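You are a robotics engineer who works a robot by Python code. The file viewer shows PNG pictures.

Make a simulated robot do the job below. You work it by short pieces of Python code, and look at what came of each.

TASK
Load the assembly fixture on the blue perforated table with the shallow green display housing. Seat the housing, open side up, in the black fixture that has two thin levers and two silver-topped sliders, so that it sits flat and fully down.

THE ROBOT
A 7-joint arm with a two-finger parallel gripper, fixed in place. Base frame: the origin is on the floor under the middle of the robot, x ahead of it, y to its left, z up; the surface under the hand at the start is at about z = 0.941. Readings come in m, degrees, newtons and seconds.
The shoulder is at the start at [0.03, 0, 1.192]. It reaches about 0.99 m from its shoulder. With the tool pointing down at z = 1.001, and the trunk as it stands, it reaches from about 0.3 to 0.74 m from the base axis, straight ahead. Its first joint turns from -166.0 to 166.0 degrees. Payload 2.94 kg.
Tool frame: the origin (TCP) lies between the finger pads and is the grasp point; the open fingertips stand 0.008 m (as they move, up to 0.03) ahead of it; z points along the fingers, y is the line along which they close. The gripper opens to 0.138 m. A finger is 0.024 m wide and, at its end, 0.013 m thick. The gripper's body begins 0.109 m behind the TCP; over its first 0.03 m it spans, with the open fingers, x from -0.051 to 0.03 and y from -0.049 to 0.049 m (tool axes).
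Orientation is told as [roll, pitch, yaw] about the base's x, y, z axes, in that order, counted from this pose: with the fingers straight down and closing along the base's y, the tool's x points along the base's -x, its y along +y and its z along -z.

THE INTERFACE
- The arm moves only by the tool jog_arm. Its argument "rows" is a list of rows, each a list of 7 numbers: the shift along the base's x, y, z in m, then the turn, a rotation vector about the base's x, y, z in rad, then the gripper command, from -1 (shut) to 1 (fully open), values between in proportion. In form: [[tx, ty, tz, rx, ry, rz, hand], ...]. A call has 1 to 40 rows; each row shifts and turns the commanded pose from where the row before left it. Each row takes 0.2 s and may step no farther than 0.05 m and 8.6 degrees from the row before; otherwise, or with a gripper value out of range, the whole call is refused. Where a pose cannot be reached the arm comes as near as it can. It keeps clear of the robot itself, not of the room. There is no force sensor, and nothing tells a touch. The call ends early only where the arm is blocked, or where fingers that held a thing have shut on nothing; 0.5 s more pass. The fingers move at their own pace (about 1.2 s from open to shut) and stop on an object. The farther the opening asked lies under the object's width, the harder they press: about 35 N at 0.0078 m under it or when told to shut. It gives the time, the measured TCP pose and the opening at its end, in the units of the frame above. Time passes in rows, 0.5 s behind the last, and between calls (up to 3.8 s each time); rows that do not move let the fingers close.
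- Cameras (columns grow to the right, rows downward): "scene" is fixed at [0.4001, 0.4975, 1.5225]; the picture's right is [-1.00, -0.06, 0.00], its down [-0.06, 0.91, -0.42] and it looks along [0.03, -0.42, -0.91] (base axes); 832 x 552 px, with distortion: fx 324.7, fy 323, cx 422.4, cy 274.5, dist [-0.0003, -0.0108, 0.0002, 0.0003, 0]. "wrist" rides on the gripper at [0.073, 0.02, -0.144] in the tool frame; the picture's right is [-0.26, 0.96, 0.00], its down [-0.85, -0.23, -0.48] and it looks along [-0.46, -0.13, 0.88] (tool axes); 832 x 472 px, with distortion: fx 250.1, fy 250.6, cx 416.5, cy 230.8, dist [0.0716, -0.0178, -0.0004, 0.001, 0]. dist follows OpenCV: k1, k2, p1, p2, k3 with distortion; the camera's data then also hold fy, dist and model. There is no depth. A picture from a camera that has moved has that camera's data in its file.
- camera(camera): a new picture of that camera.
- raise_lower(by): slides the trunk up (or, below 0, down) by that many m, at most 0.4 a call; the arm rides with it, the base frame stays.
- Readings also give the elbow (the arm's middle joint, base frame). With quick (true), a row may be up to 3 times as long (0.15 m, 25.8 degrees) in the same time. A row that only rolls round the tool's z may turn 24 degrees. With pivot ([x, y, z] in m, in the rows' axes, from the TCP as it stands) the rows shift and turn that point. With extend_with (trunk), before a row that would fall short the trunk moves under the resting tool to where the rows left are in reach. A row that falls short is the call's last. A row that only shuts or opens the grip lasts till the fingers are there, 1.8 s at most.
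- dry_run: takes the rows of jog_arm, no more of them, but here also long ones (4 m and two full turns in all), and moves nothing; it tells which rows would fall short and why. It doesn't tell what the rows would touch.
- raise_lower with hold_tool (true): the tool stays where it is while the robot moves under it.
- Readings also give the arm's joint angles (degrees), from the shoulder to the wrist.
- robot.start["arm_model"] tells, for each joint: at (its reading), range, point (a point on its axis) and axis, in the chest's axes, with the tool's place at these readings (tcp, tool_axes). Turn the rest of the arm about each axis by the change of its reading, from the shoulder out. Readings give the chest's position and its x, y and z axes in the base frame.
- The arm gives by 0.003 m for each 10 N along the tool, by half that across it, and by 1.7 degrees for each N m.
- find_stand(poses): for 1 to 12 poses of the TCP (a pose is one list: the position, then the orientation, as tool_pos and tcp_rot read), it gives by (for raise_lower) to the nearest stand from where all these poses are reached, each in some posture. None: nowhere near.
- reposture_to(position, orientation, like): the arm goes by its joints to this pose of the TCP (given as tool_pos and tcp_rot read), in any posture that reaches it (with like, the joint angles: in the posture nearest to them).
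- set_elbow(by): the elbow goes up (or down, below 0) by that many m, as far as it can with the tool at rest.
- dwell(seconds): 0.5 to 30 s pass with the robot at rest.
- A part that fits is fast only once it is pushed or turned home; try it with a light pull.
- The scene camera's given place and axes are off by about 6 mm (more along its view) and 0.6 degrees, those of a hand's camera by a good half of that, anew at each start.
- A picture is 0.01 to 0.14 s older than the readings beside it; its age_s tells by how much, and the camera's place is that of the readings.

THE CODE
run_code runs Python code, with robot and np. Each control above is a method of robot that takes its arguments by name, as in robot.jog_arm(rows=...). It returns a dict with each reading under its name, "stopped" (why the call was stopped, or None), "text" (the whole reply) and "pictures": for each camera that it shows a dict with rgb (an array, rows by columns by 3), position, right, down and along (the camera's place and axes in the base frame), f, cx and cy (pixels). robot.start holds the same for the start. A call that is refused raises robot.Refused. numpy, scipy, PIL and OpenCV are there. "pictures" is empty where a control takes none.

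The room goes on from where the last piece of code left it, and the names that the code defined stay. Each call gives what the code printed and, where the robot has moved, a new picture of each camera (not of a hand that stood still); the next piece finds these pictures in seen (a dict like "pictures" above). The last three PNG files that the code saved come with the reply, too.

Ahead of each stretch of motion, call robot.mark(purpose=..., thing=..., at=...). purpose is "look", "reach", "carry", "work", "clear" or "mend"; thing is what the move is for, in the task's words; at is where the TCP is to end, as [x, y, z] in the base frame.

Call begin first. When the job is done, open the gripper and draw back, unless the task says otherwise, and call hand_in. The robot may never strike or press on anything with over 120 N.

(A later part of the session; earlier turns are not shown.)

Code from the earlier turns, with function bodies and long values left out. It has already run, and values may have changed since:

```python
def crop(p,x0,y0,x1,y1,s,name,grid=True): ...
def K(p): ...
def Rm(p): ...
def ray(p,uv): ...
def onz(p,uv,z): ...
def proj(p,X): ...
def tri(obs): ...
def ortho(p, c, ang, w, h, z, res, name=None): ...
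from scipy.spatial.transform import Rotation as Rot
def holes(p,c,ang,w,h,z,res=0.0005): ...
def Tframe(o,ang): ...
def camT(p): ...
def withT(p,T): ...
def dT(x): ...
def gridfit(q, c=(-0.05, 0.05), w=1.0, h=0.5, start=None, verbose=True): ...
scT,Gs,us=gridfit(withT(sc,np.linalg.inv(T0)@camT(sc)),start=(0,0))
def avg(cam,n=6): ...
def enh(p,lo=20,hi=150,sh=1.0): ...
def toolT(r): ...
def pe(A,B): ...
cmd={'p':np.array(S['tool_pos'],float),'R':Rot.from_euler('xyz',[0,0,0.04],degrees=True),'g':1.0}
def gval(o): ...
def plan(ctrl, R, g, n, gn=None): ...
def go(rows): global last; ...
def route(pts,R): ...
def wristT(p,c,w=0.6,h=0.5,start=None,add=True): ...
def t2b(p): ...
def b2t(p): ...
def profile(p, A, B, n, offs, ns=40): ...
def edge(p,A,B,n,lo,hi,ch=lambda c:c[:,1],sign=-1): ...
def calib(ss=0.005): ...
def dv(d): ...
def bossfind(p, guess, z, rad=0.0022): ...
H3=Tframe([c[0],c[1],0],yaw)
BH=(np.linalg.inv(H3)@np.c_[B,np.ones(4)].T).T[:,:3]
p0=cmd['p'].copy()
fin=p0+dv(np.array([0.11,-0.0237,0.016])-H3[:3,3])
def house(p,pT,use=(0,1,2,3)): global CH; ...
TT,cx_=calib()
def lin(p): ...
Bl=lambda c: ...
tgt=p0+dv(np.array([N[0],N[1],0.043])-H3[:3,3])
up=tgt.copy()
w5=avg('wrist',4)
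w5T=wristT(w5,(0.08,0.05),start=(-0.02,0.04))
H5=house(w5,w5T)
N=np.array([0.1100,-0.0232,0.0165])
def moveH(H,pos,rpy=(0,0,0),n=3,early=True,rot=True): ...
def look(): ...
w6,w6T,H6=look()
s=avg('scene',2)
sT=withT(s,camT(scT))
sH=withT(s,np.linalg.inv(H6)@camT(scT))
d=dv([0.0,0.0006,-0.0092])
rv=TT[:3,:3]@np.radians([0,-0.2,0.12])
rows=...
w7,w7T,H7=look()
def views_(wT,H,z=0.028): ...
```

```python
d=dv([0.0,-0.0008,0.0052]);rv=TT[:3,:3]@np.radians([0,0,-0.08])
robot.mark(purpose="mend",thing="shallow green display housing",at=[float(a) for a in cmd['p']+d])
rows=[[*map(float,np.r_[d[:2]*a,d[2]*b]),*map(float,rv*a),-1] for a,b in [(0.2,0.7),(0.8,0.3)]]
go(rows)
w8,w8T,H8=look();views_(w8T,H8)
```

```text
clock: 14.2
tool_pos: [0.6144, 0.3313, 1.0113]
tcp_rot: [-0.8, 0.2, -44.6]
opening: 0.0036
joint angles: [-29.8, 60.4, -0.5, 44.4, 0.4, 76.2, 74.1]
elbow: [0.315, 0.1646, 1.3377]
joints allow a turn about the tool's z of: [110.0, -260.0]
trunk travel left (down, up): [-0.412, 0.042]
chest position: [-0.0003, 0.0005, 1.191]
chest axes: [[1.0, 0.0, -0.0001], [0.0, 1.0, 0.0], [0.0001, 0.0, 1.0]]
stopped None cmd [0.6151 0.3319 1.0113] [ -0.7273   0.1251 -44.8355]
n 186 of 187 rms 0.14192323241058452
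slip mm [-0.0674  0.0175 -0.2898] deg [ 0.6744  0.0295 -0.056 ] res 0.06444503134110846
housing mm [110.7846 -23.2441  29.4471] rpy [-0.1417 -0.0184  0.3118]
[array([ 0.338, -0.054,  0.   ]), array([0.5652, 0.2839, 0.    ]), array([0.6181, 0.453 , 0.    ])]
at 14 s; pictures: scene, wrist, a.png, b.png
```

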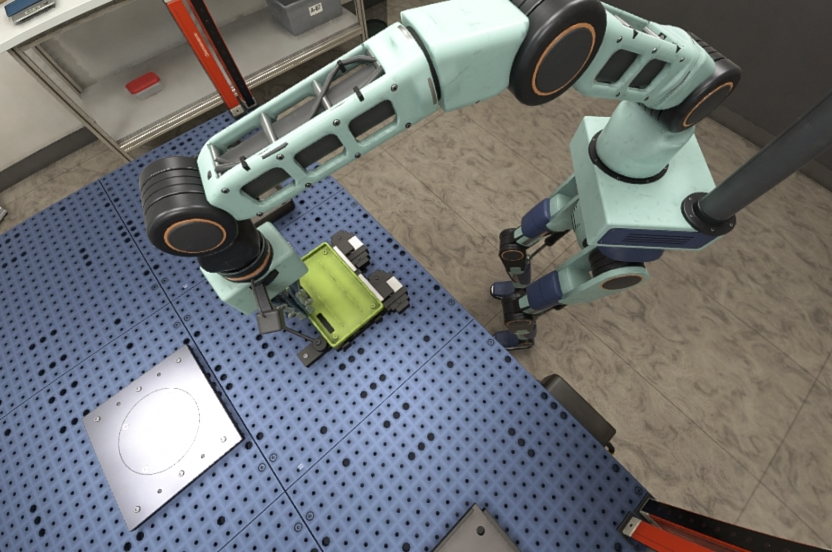

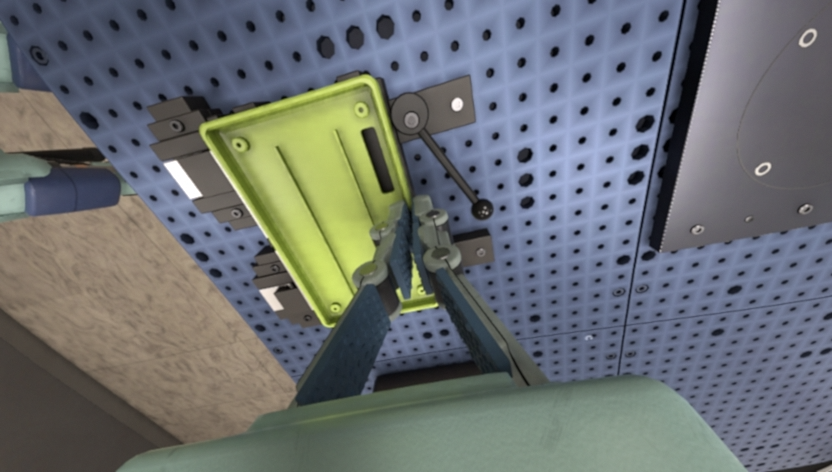

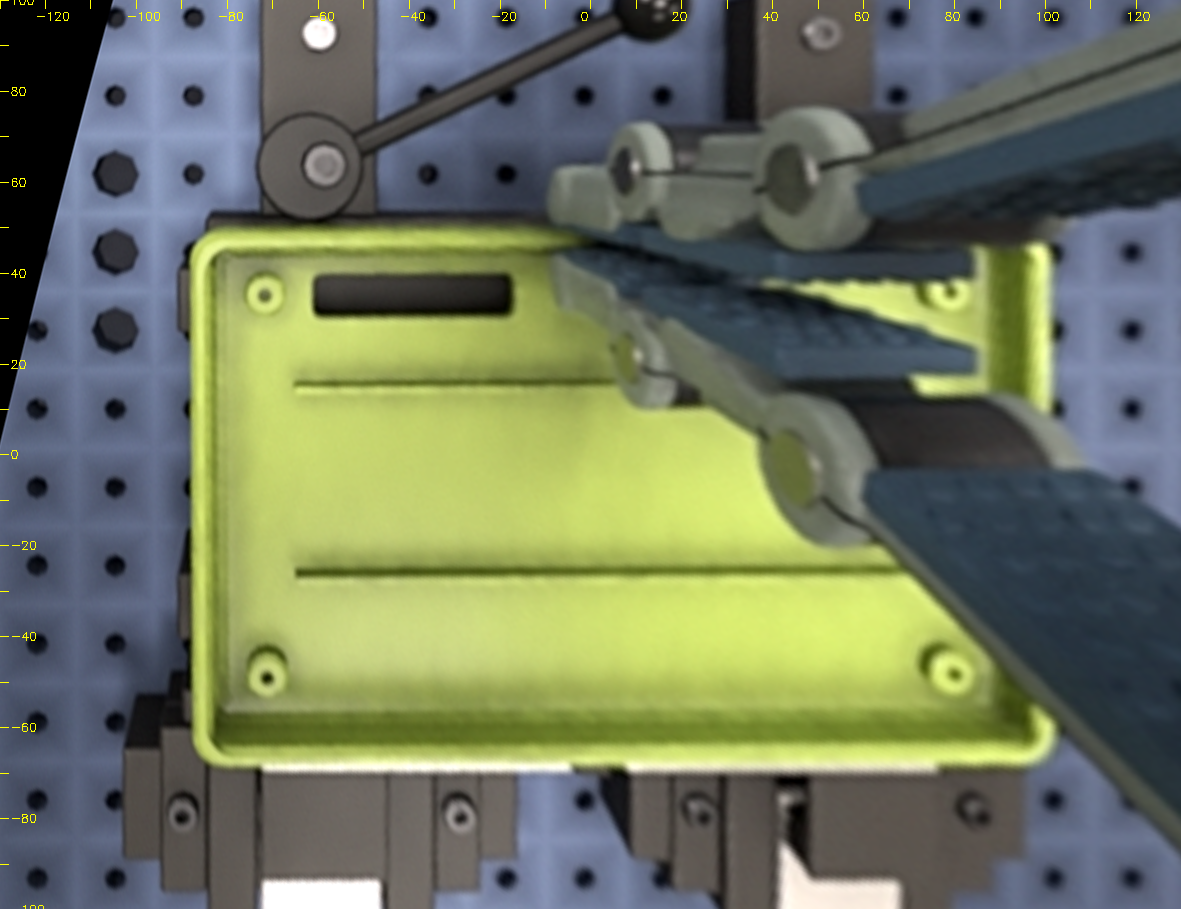

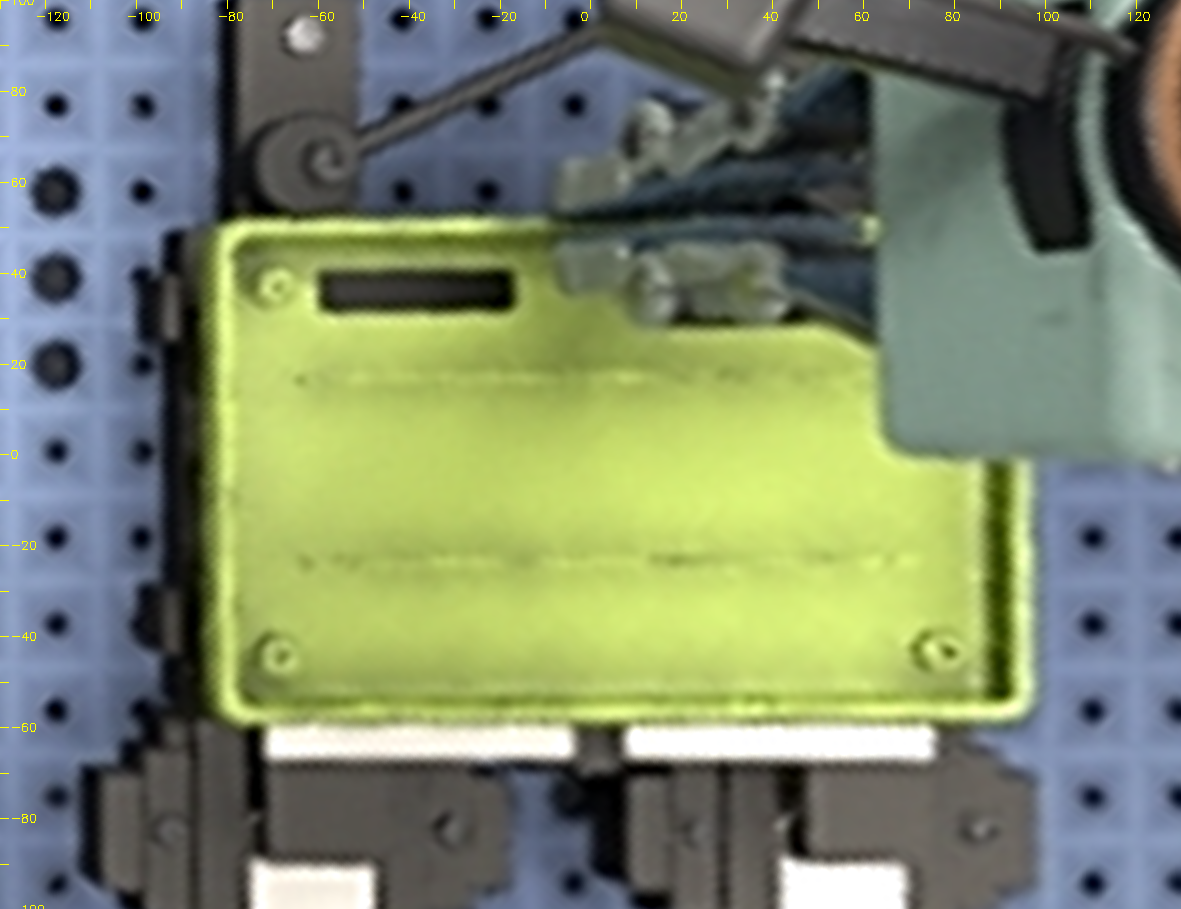

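```python
def moveH2(H,pos,rpy,prof):
    G=np.eye(4);G[:3,:3]=Rot.from_euler('xyz',rpy,degrees=True).as_matrix();G[:3,3]=pos
    D=TT@G@np.linalg.inv(H)@np.linalg.inv(TT)
    tp=np.array(last['tool_pos']);d=(D@np.r_[tp,1])[:3]-tp;rv=Rot.from_matrix(D[:3,:3]).as_rotvec();print('move',d*1e3,np.degrees(rv))
    return go([[*map(float,np.r_[d[:2]*a,d[2]*b]),*map(float,rv*a),-1] for a,b in prof])
robot.mark(purpose="carry",thing="shallow green display housing",at=[0.614,0.332,0.998])
moveH2(H8,[0.1098,-0.0239,0.025],(-0.14,0,-0.02),[(0.8,0),(0.2,0.1),(0,0.5),(0,0.4)])
w9,w9T,H9=look();views_(w9T,H9)
```

```text
move [-0.9335  0.0079 -4.4455] [ 0.0142  0.0118 -0.3318]
clock: 15.3
tool_pos: [0.6128, 0.3314, 1.0066]
tcp_rot: [-1.0, 0.3, -45.1]
opening: 0.0036
joint angles: [-29.8, 60.0, -0.5, 45.7, 0.5, 75.2, 74.5]
elbow: [0.3145, 0.1646, 1.3384]
joints allow a turn about the tool's z of: [110.0, -260.0]
trunk travel left (down, up): [-0.412, 0.042]
chest position: [-0.0003, 0.0005, 1.1911]
chest axes: [[1.0, 0.0, -0.0001], [0.0, 1.0, 0.0], [0.0001, 0.0, 1.0]]
stopped None cmd [0.6141 0.3319 1.0068] [ -0.7256   0.1435 -45.1673]
n 184 of 185 rms 0.13830245010028744
slip mm [-0.0297 -0.0038 -0.3507] deg [ 0.7297  0.0175 -0.0288] res 0.0572092815569647
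housing mm [109.6299 -24.8663  26.1057] rpy [-0.0477  0.008  -0.1642]
[array([ 0.767 , -0.1839,  0.    ]), array([0.8397, 0.8715, 0.    ]), array([0.3006, 0.6723, 0.    ])]
at 15 s; pictures: scene, wrist, a.png, b.png
```

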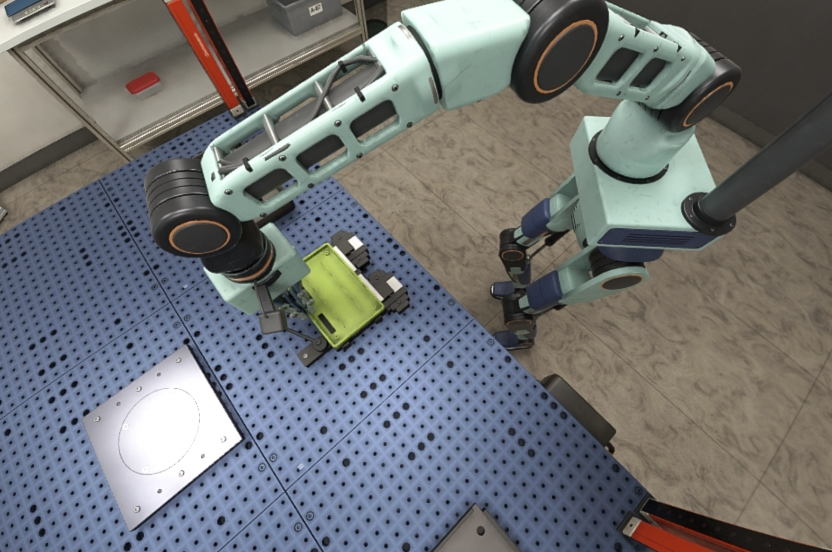

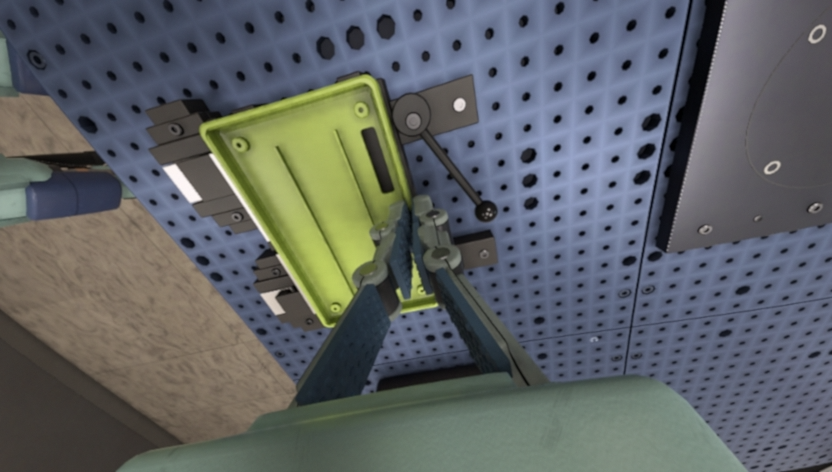

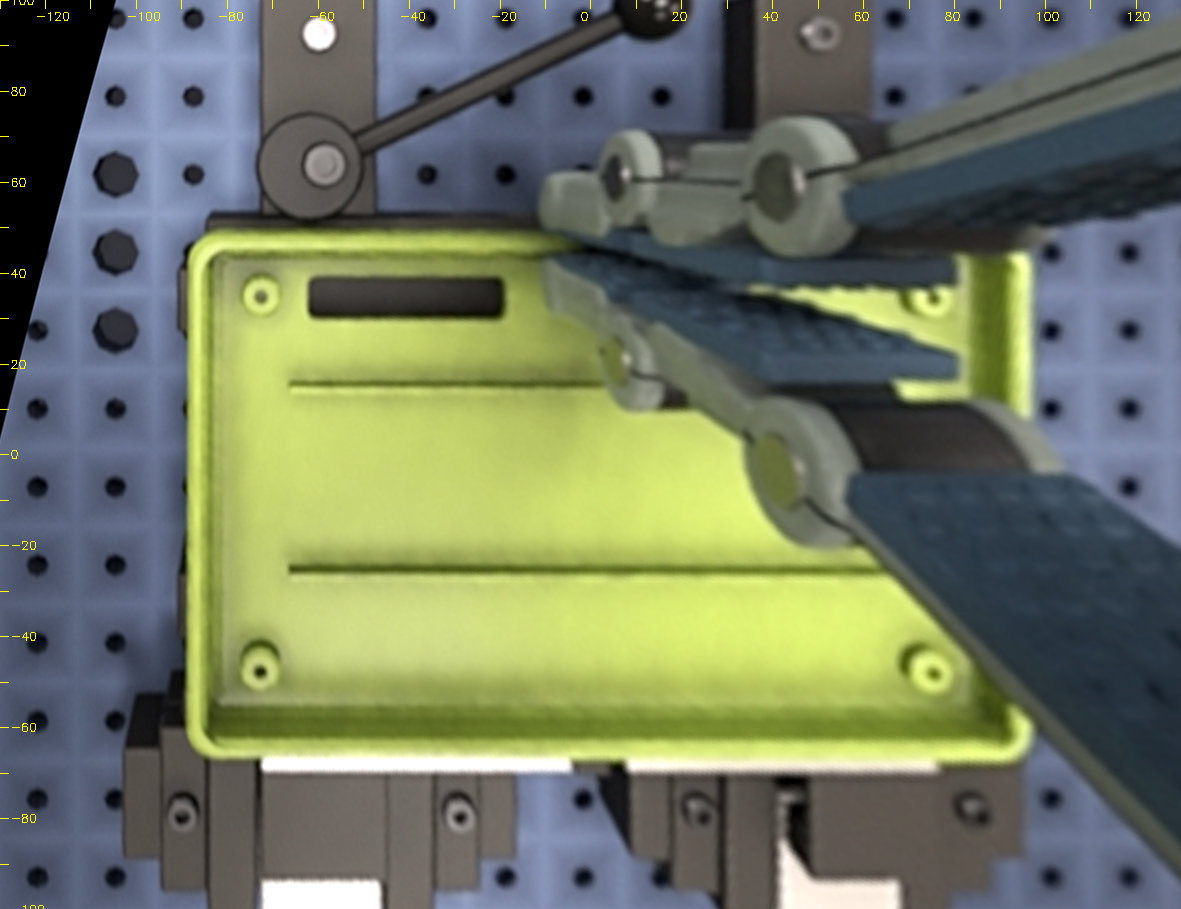

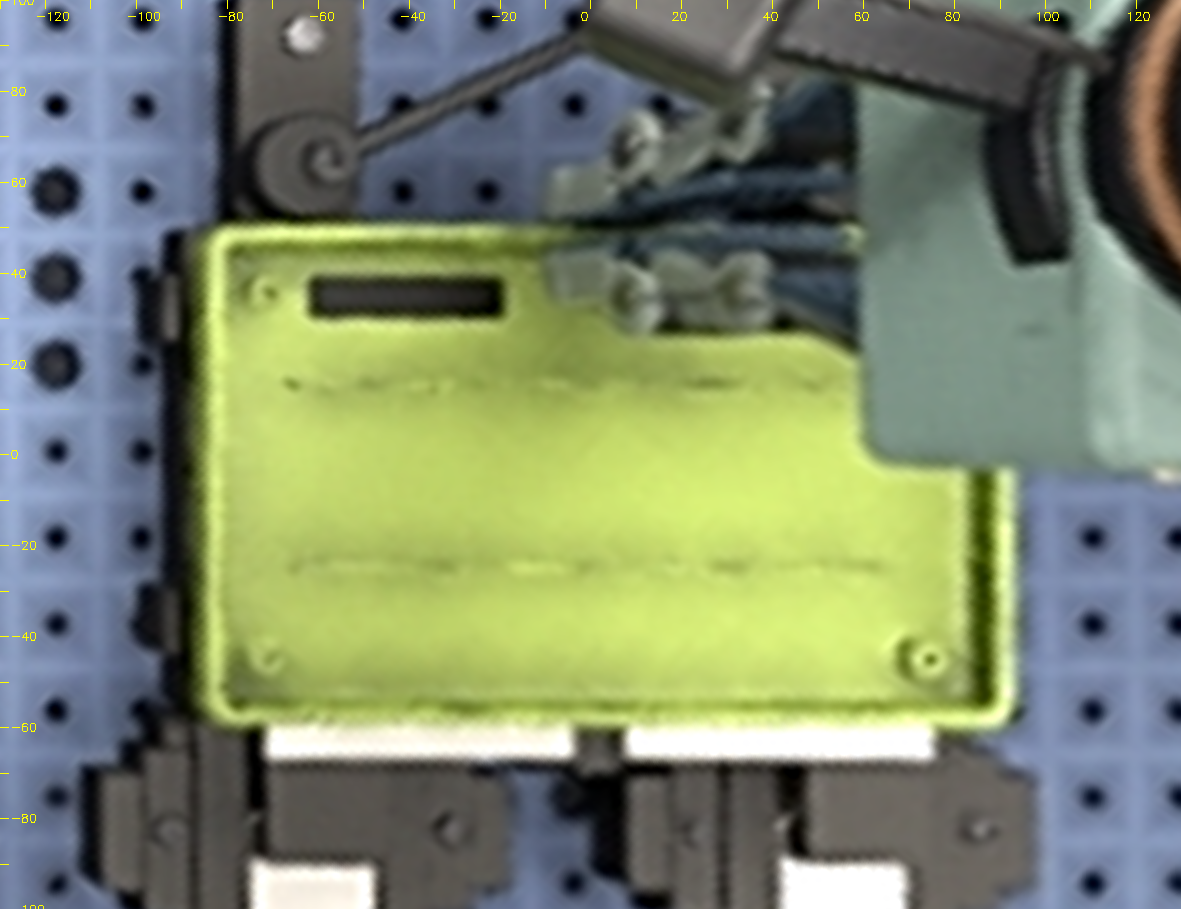

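```python
moveH2(H9,[0.1096,-0.0241,0.019],(-0.05,0,-0.1),[(0.7,0.1),(0.3,0.25),(0,0.3),(0,0.25),(0,0.1)])
w10,w10T,H10=look();views_(w10T,H10)
```

```text
move [ 0.4759  0.6089 -7.108 ] [-0.0073 -0.004   0.0642]
clock: 16.7
tool_pos: [0.6129, 0.3313, 1.0025]
tcp_rot: [-0.8, 1.0, -45.2]
opening: 0.0036
joint angles: [-29.4, 61.0, -0.2, 44.9, 1.0, 75.2, 74.2]
elbow: [0.3183, 0.1617, 1.339]
joints allow a turn about the tool's z of: [110.0, -260.0]
trunk travel left (down, up): [-0.412, 0.042]
chest position: [-0.0007, 0.0002, 1.1912]
chest axes: [[1.0, 0.0, 0.0004], [0.0, 1.0, 0.0004], [-0.0004, -0.0004, 1.0]]
stopped None cmd [0.6146 0.3325 0.9997] [ -0.728    0.1355 -45.1031]
n 184 of 185 rms 0.1371586748925665
slip mm [-0.0573 -0.1196  0.158 ] deg [ 0.1536  0.096  -0.0255] res 0.08541599966002877
housing mm [108.8974 -23.8433  20.6467] rpy [-0.5552  0.8758 -0.2109]
[array([0.7533, 0.1384, 0.    ]), array([0.2233, 0.8846, 0.    ]), array([0.0883, 0.3885, 0.    ])]
at 17 s; pictures: scene, wrist, a.png, b.png
```

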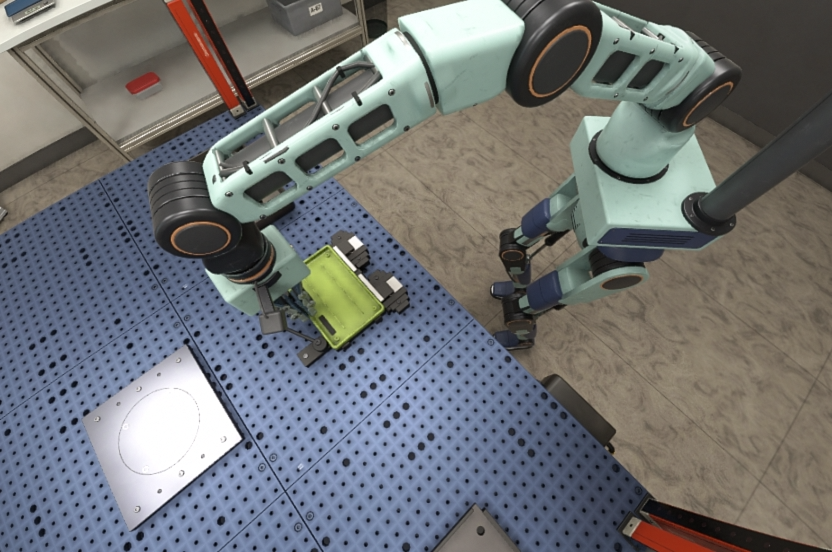

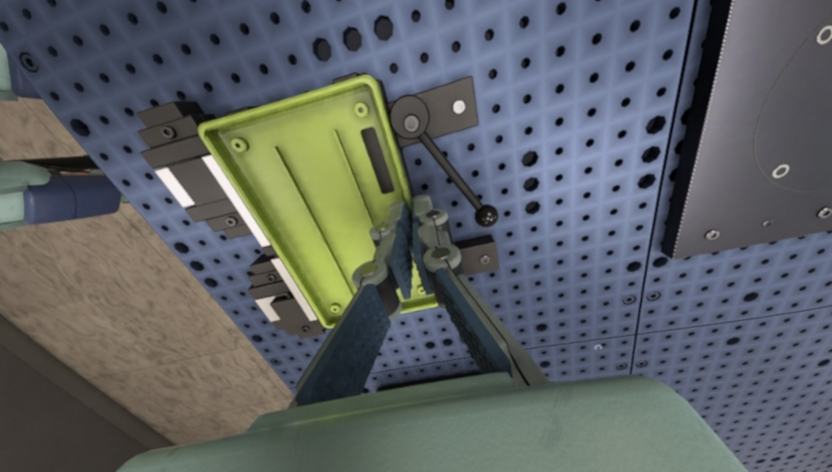

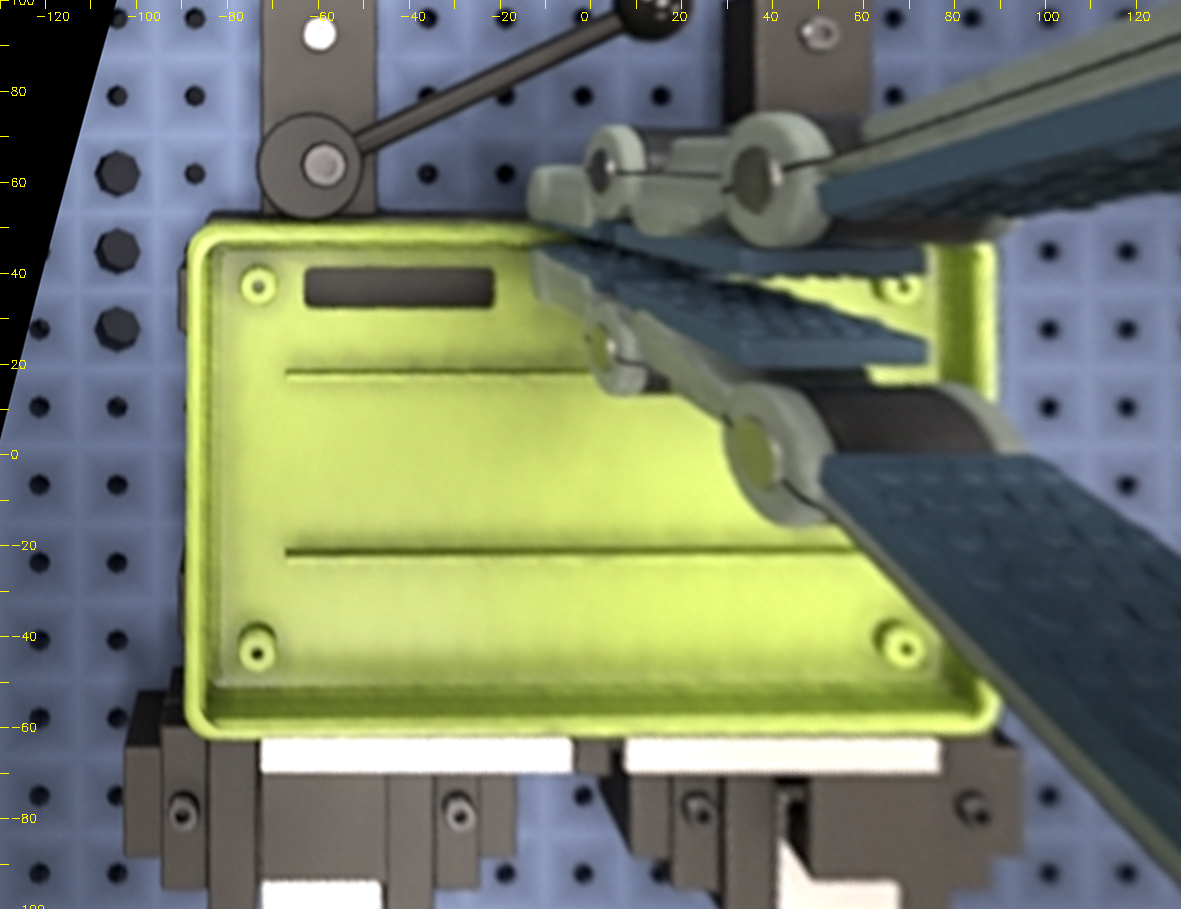

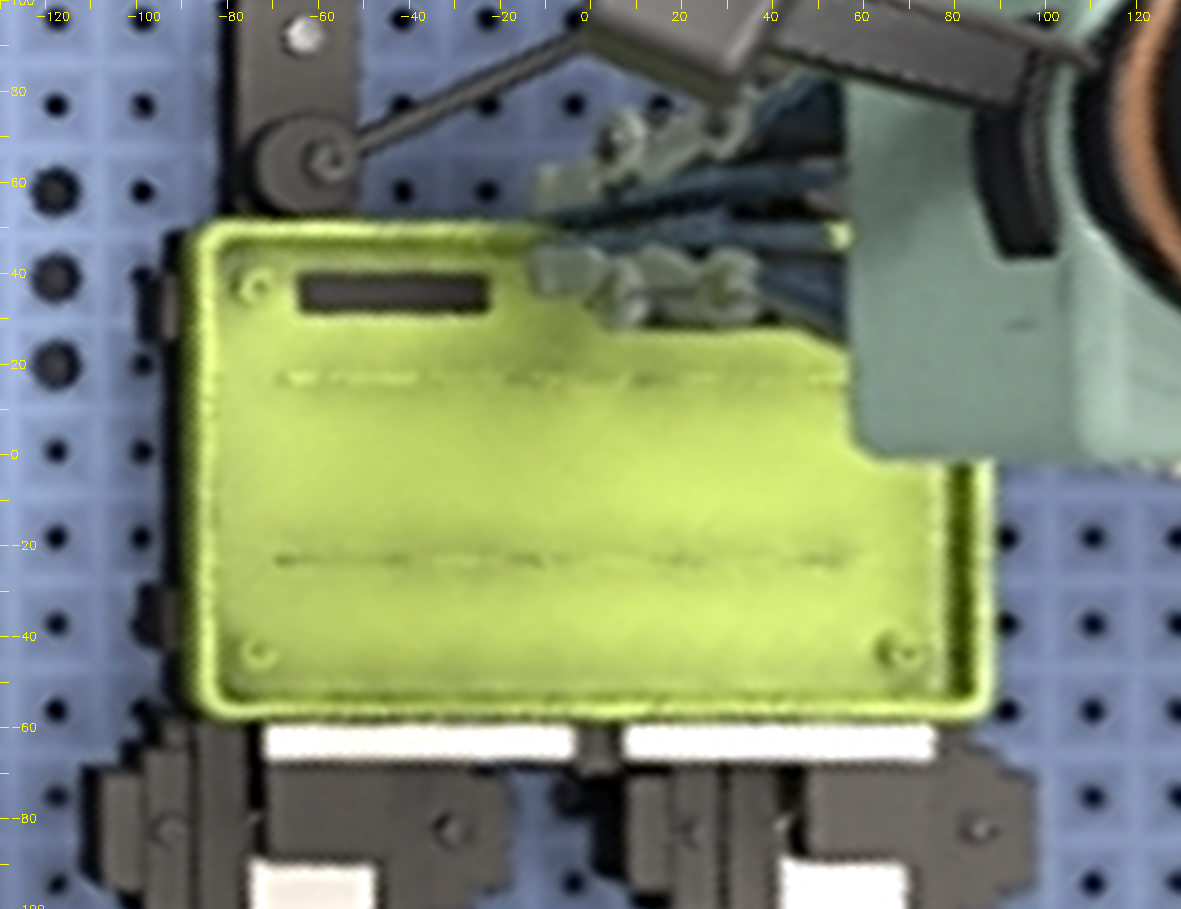

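```python
robot.mark(purpose="carry",thing="shallow green display housing",at=[float(a) for a in cmd['p']+dv([0.0013,0,-0.002])])
go([[*map(float,dv(d)),0,0,0,-1] for d in [(0.0007,0,0.0006),(0.0006,0,0),(0,0,-0.0004),(0,0,-0.0012),(0,0,-0.001)]])
w11,w11T,H11=look();views_(w11T,H11)
```

```text
clock: 18.0
tool_pos: [0.6146, 0.3318, 1.0016]
tcp_rot: [-0.8, 1.2, -45.1]
opening: 0.0036
joint angles: [-29.3, 61.2, -0.1, 44.6, 1.1, 75.4, 74.1]
elbow: [0.3182, 0.163, 1.3328]
joints allow a turn about the tool's z of: [110.0, -260.0]
trunk travel left (down, up): [-0.412, 0.042]
chest position: [-0.0012, 0.0, 1.1916]
chest axes: [[1.0, 0.0, 0.0005], [0.0, 1.0, 0.0003], [-0.0005, -0.0003, 1.0]]
stopped None cmd [0.6155 0.3316 0.9977] [ -0.728    0.1355 -45.1031]
n 182 of 184 rms 0.12618859654307849
slip mm [-0.0723 -0.1825  0.5767] deg [-0.3324  0.2672 -0.0007] res 0.1799026708374356
housing mm [108.9021 -23.7628  20.3962] rpy [-1.0909  1.2717 -0.1654]
[array([0.7676, 0.1403, 0.    ]), array([0.6915, 1.6944, 0.    ]), array([-0.3721,  0.4605,  0.    ])]
at 18 s; pictures: scene, wrist, a.png, b.png
```

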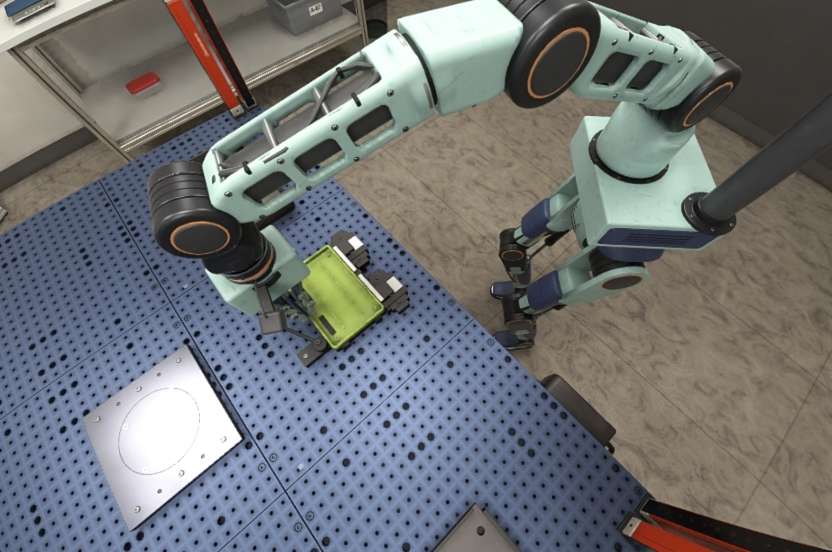

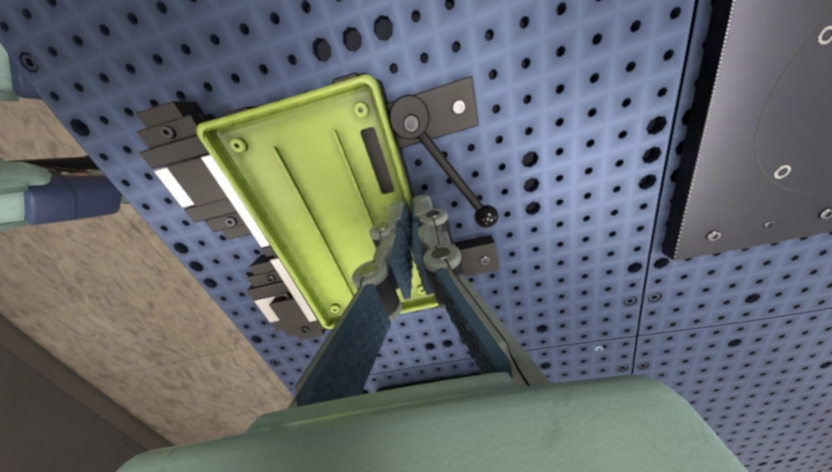

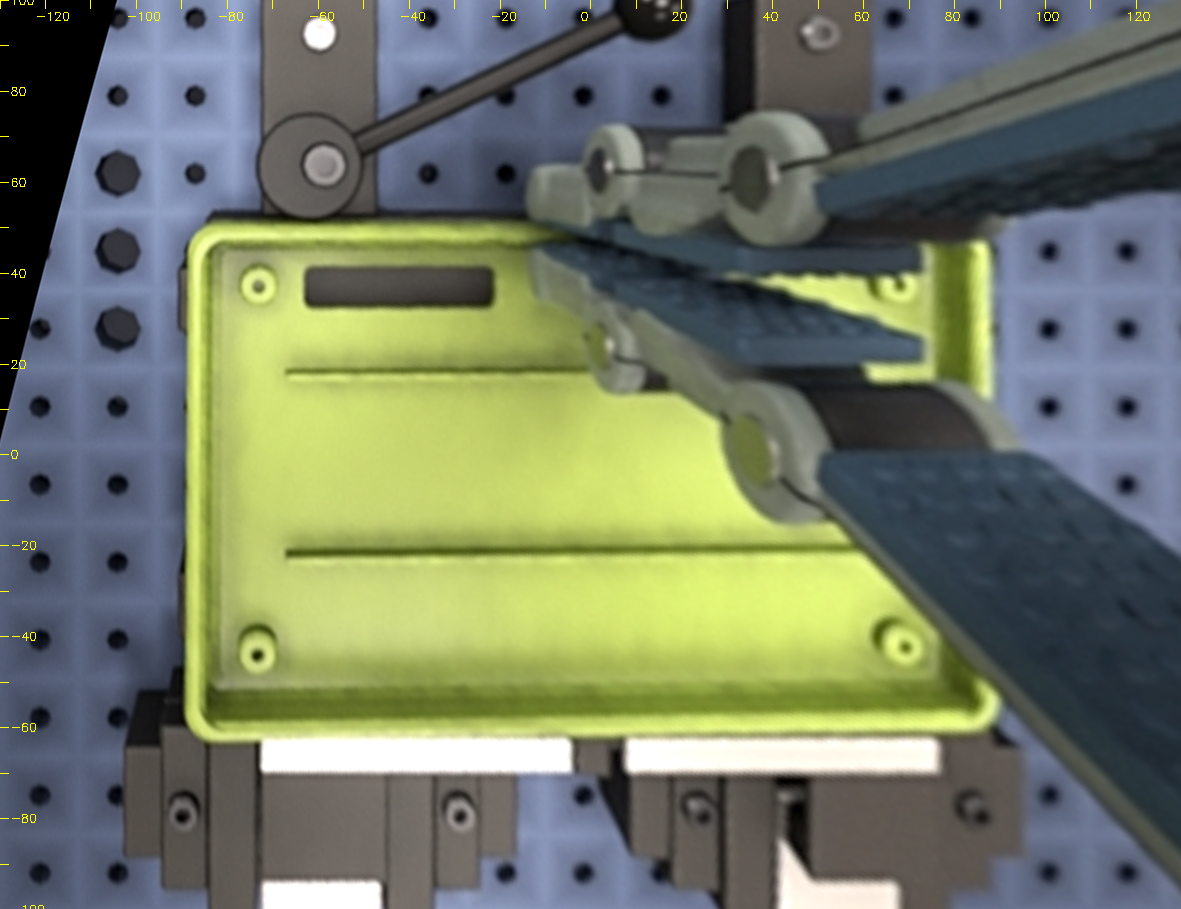

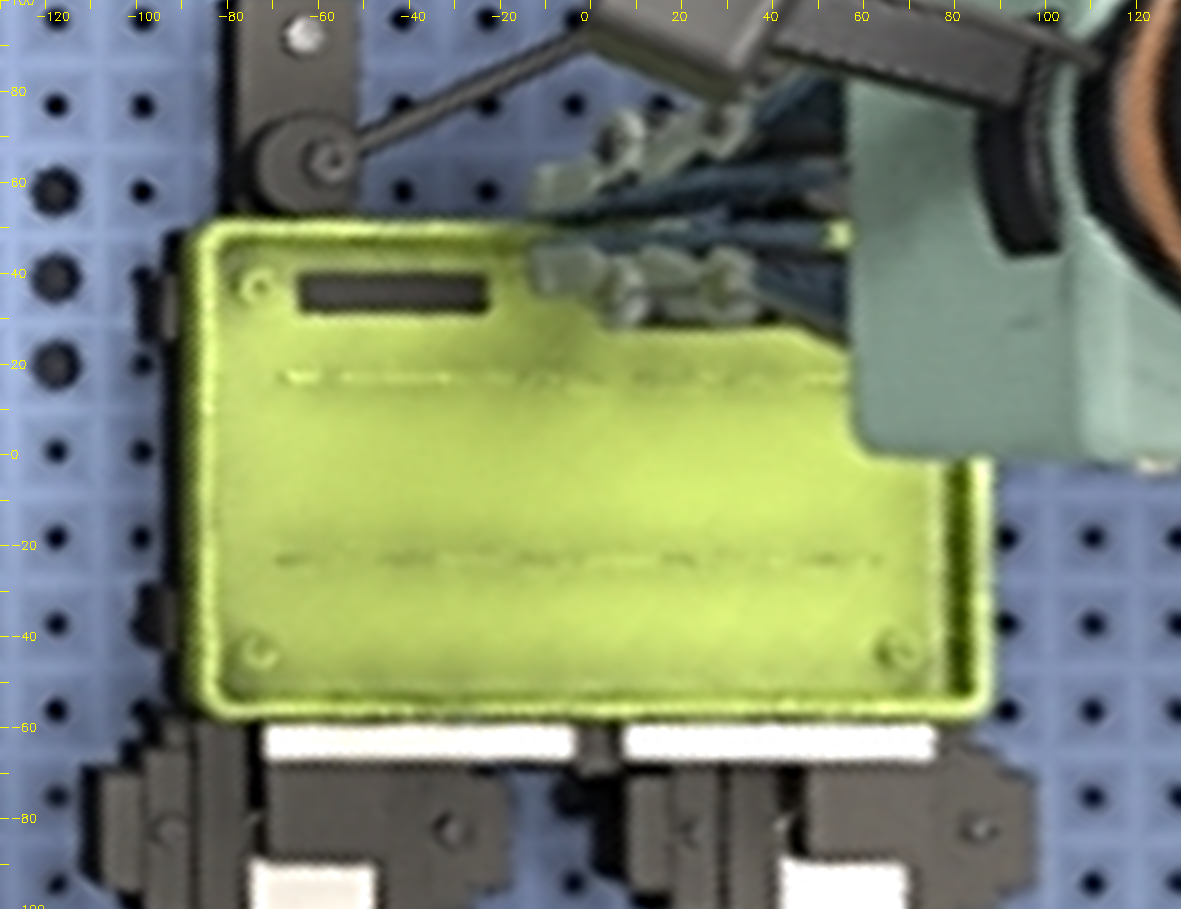

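```python
robot.mark(purpose="mend",thing="shallow green display housing",at=[float(a) for a in cmd['p']+dv([0,0,0.004])])
go([[*map(float,dv(d)),0,0,0,-1] for d in [(0,0,0.0025),(0,0,0.0015)]])
w12,w12T,H12=look();views_(w12T,H12)
```

```text
clock: 18.7
tool_pos: [0.6148, 0.3301, 1.0016]
tcp_rot: [-0.9, 0.2, -45.1]
opening: 0.0036
joint angles: [-29.8, 60.7, -0.6, 45.3, 0.5, 74.9, 74.4]
elbow: [0.3175, 0.1641, 1.3402]
joints allow a turn about the tool's z of: [110.0, -260.0]
trunk travel left (down, up): [-0.412, 0.042]
chest position: [-0.0007, 0.0001, 1.1916]
chest axes: [[1.0, 0.0, 0.0], [0.0, 1.0, 0.0001], [0.0, -0.0001, 1.0]]
stopped None cmd [0.6155 0.3316 1.0017] [ -0.728    0.1355 -45.1031]
n 184 of 184 rms 0.16182241932414695
slip mm [-0.0993 -0.2145  0.5461] deg [-0.3006  0.359  -0.0159] res 0.1412421093237981
housing mm [110.9479 -24.0022  20.8751] rpy [-1.0774  0.3042 -0.1501]
[array([ 0.7078, -0.0729,  0.    ]), array([0.6257, 0.791 , 0.    ]), array([0.2122, 0.4549, 0.    ])]
at 19 s; pictures: scene, wrist, a.png, b.png
```

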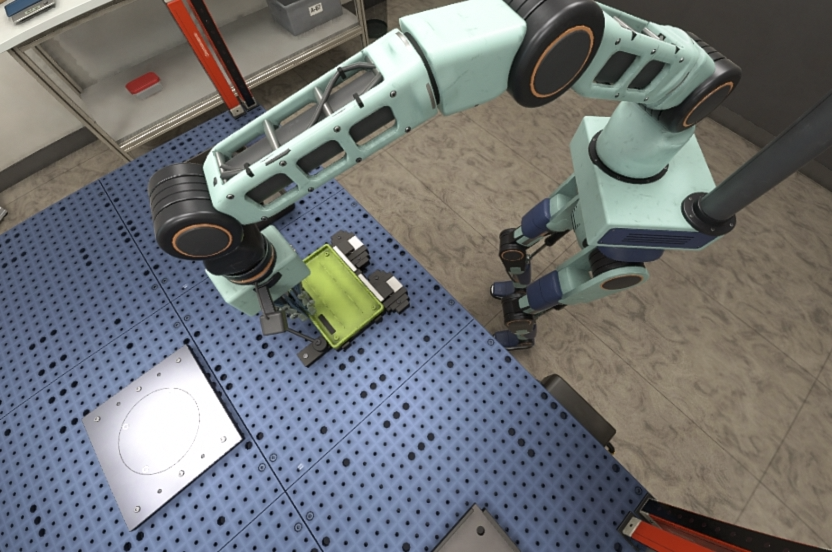

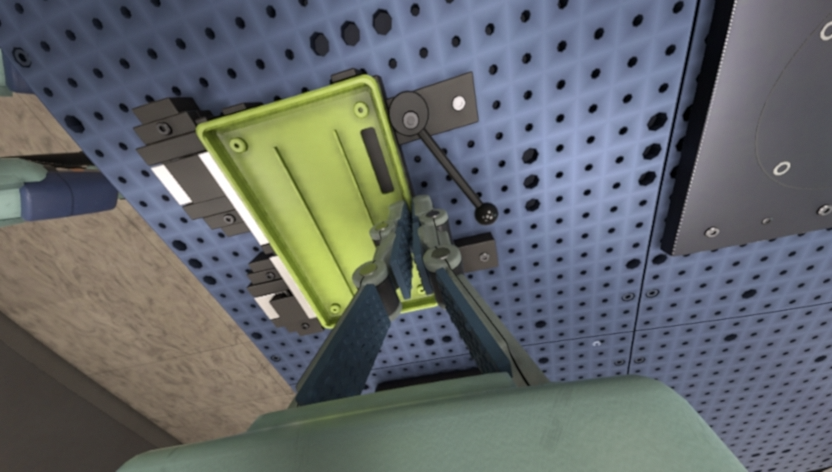

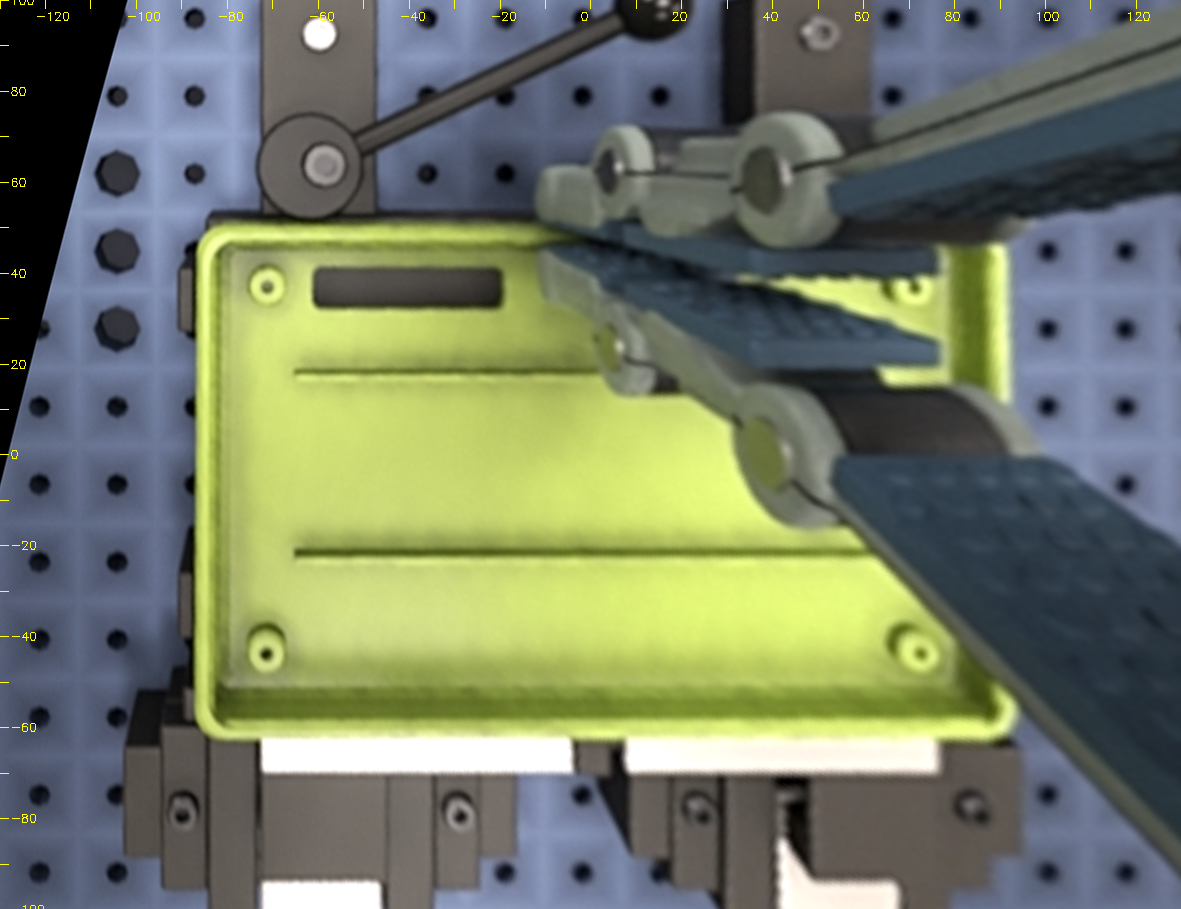

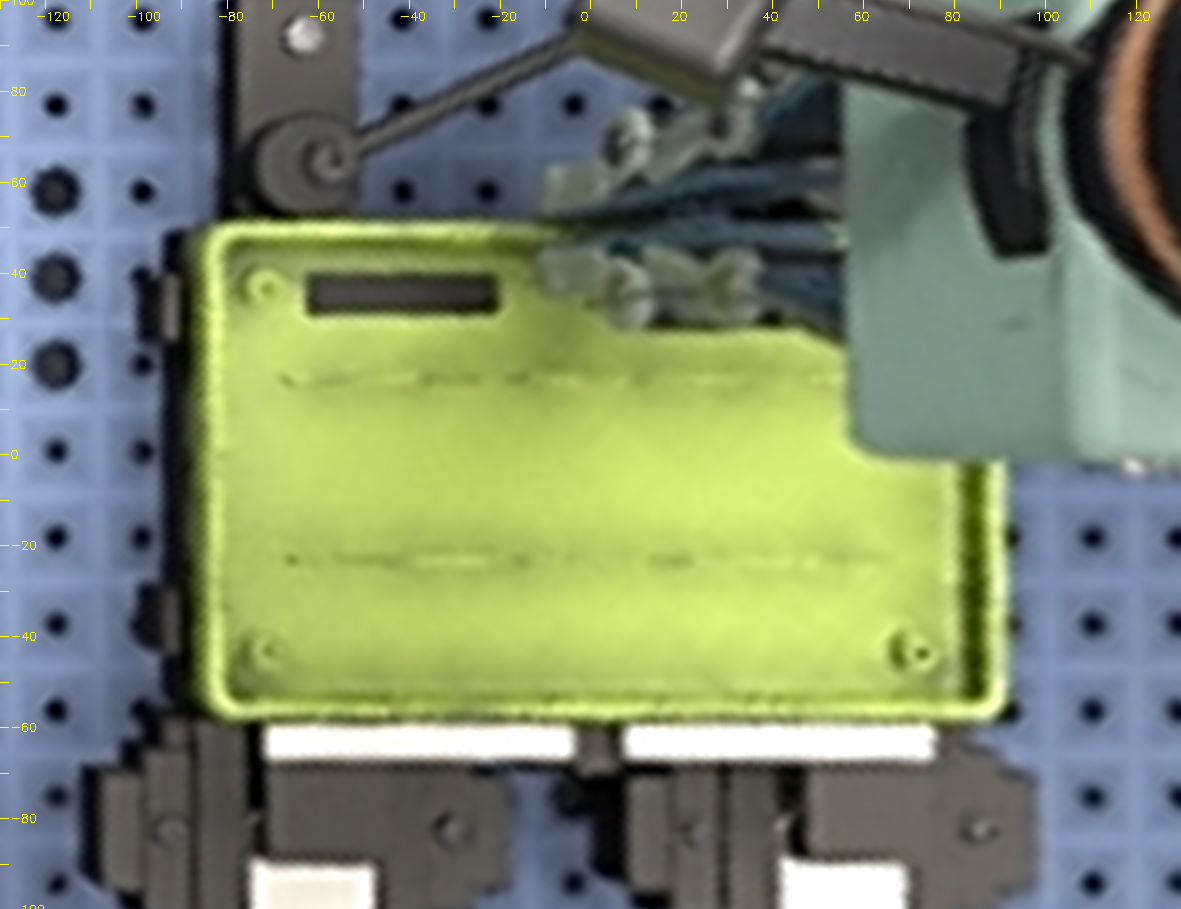

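```python
robot.mark(purpose="work",thing="shallow green display housing",at=[float(a) for a in cmd['p']+dv([0,0,-0.0045])])
moveH2(H12,[0.1105,-0.0237,0.0152],(0.1,0.05,-0.1),[(0.4,0.1),(0.4,0.25),(0.2,0.3),(0,0.25),(0,0.1)])
w13,w13T,H13=look();views_(w13T,H13)
```

```text
move [-0.6911  0.2037 -4.5792] [ 0.6497 -1.0143  0.0464]
clock: 19.8
tool_pos: [0.6141, 0.332, 0.9984]
tcp_rot: [0.3, -0.2, -45.1]
opening: 0.0036
joint angles: [-29.8, 59.1, -0.6, 49.2, 0.5, 71.4, 74.5]
elbow: [0.3116, 0.1656, 1.3496]
joints allow a turn about the tool's z of: [110.0, -260.0]
trunk travel left (down, up): [-0.412, 0.042]
chest position: [-0.0008, 0.0001, 1.1917]
chest axes: [[1.0, 0.0, 0.0001], [0.0, 1.0, 0.0001], [-0.0001, -0.0001, 1.0]]
stopped None cmd [0.6148 0.3318 0.9972] [  0.449   -0.1207 -45.0565]
n 180 of 180 rms 0.1438431462714194
slip mm [-0.0885 -0.1665  0.5778] deg [-0.3707  0.3434 -0.0216] res 0.1702298675230054
housing mm [109.8401 -24.1121  16.3748] rpy [ 0.1089  0.0195 -0.1694]
[array([0.4886, 0.1037, 0.    ]), array([0.79  , 0.8659, 0.    ]), array([-0.2195,  1.1987,  0.    ])]
at 20 s; pictures: scene, wrist, a.png, b.png
```

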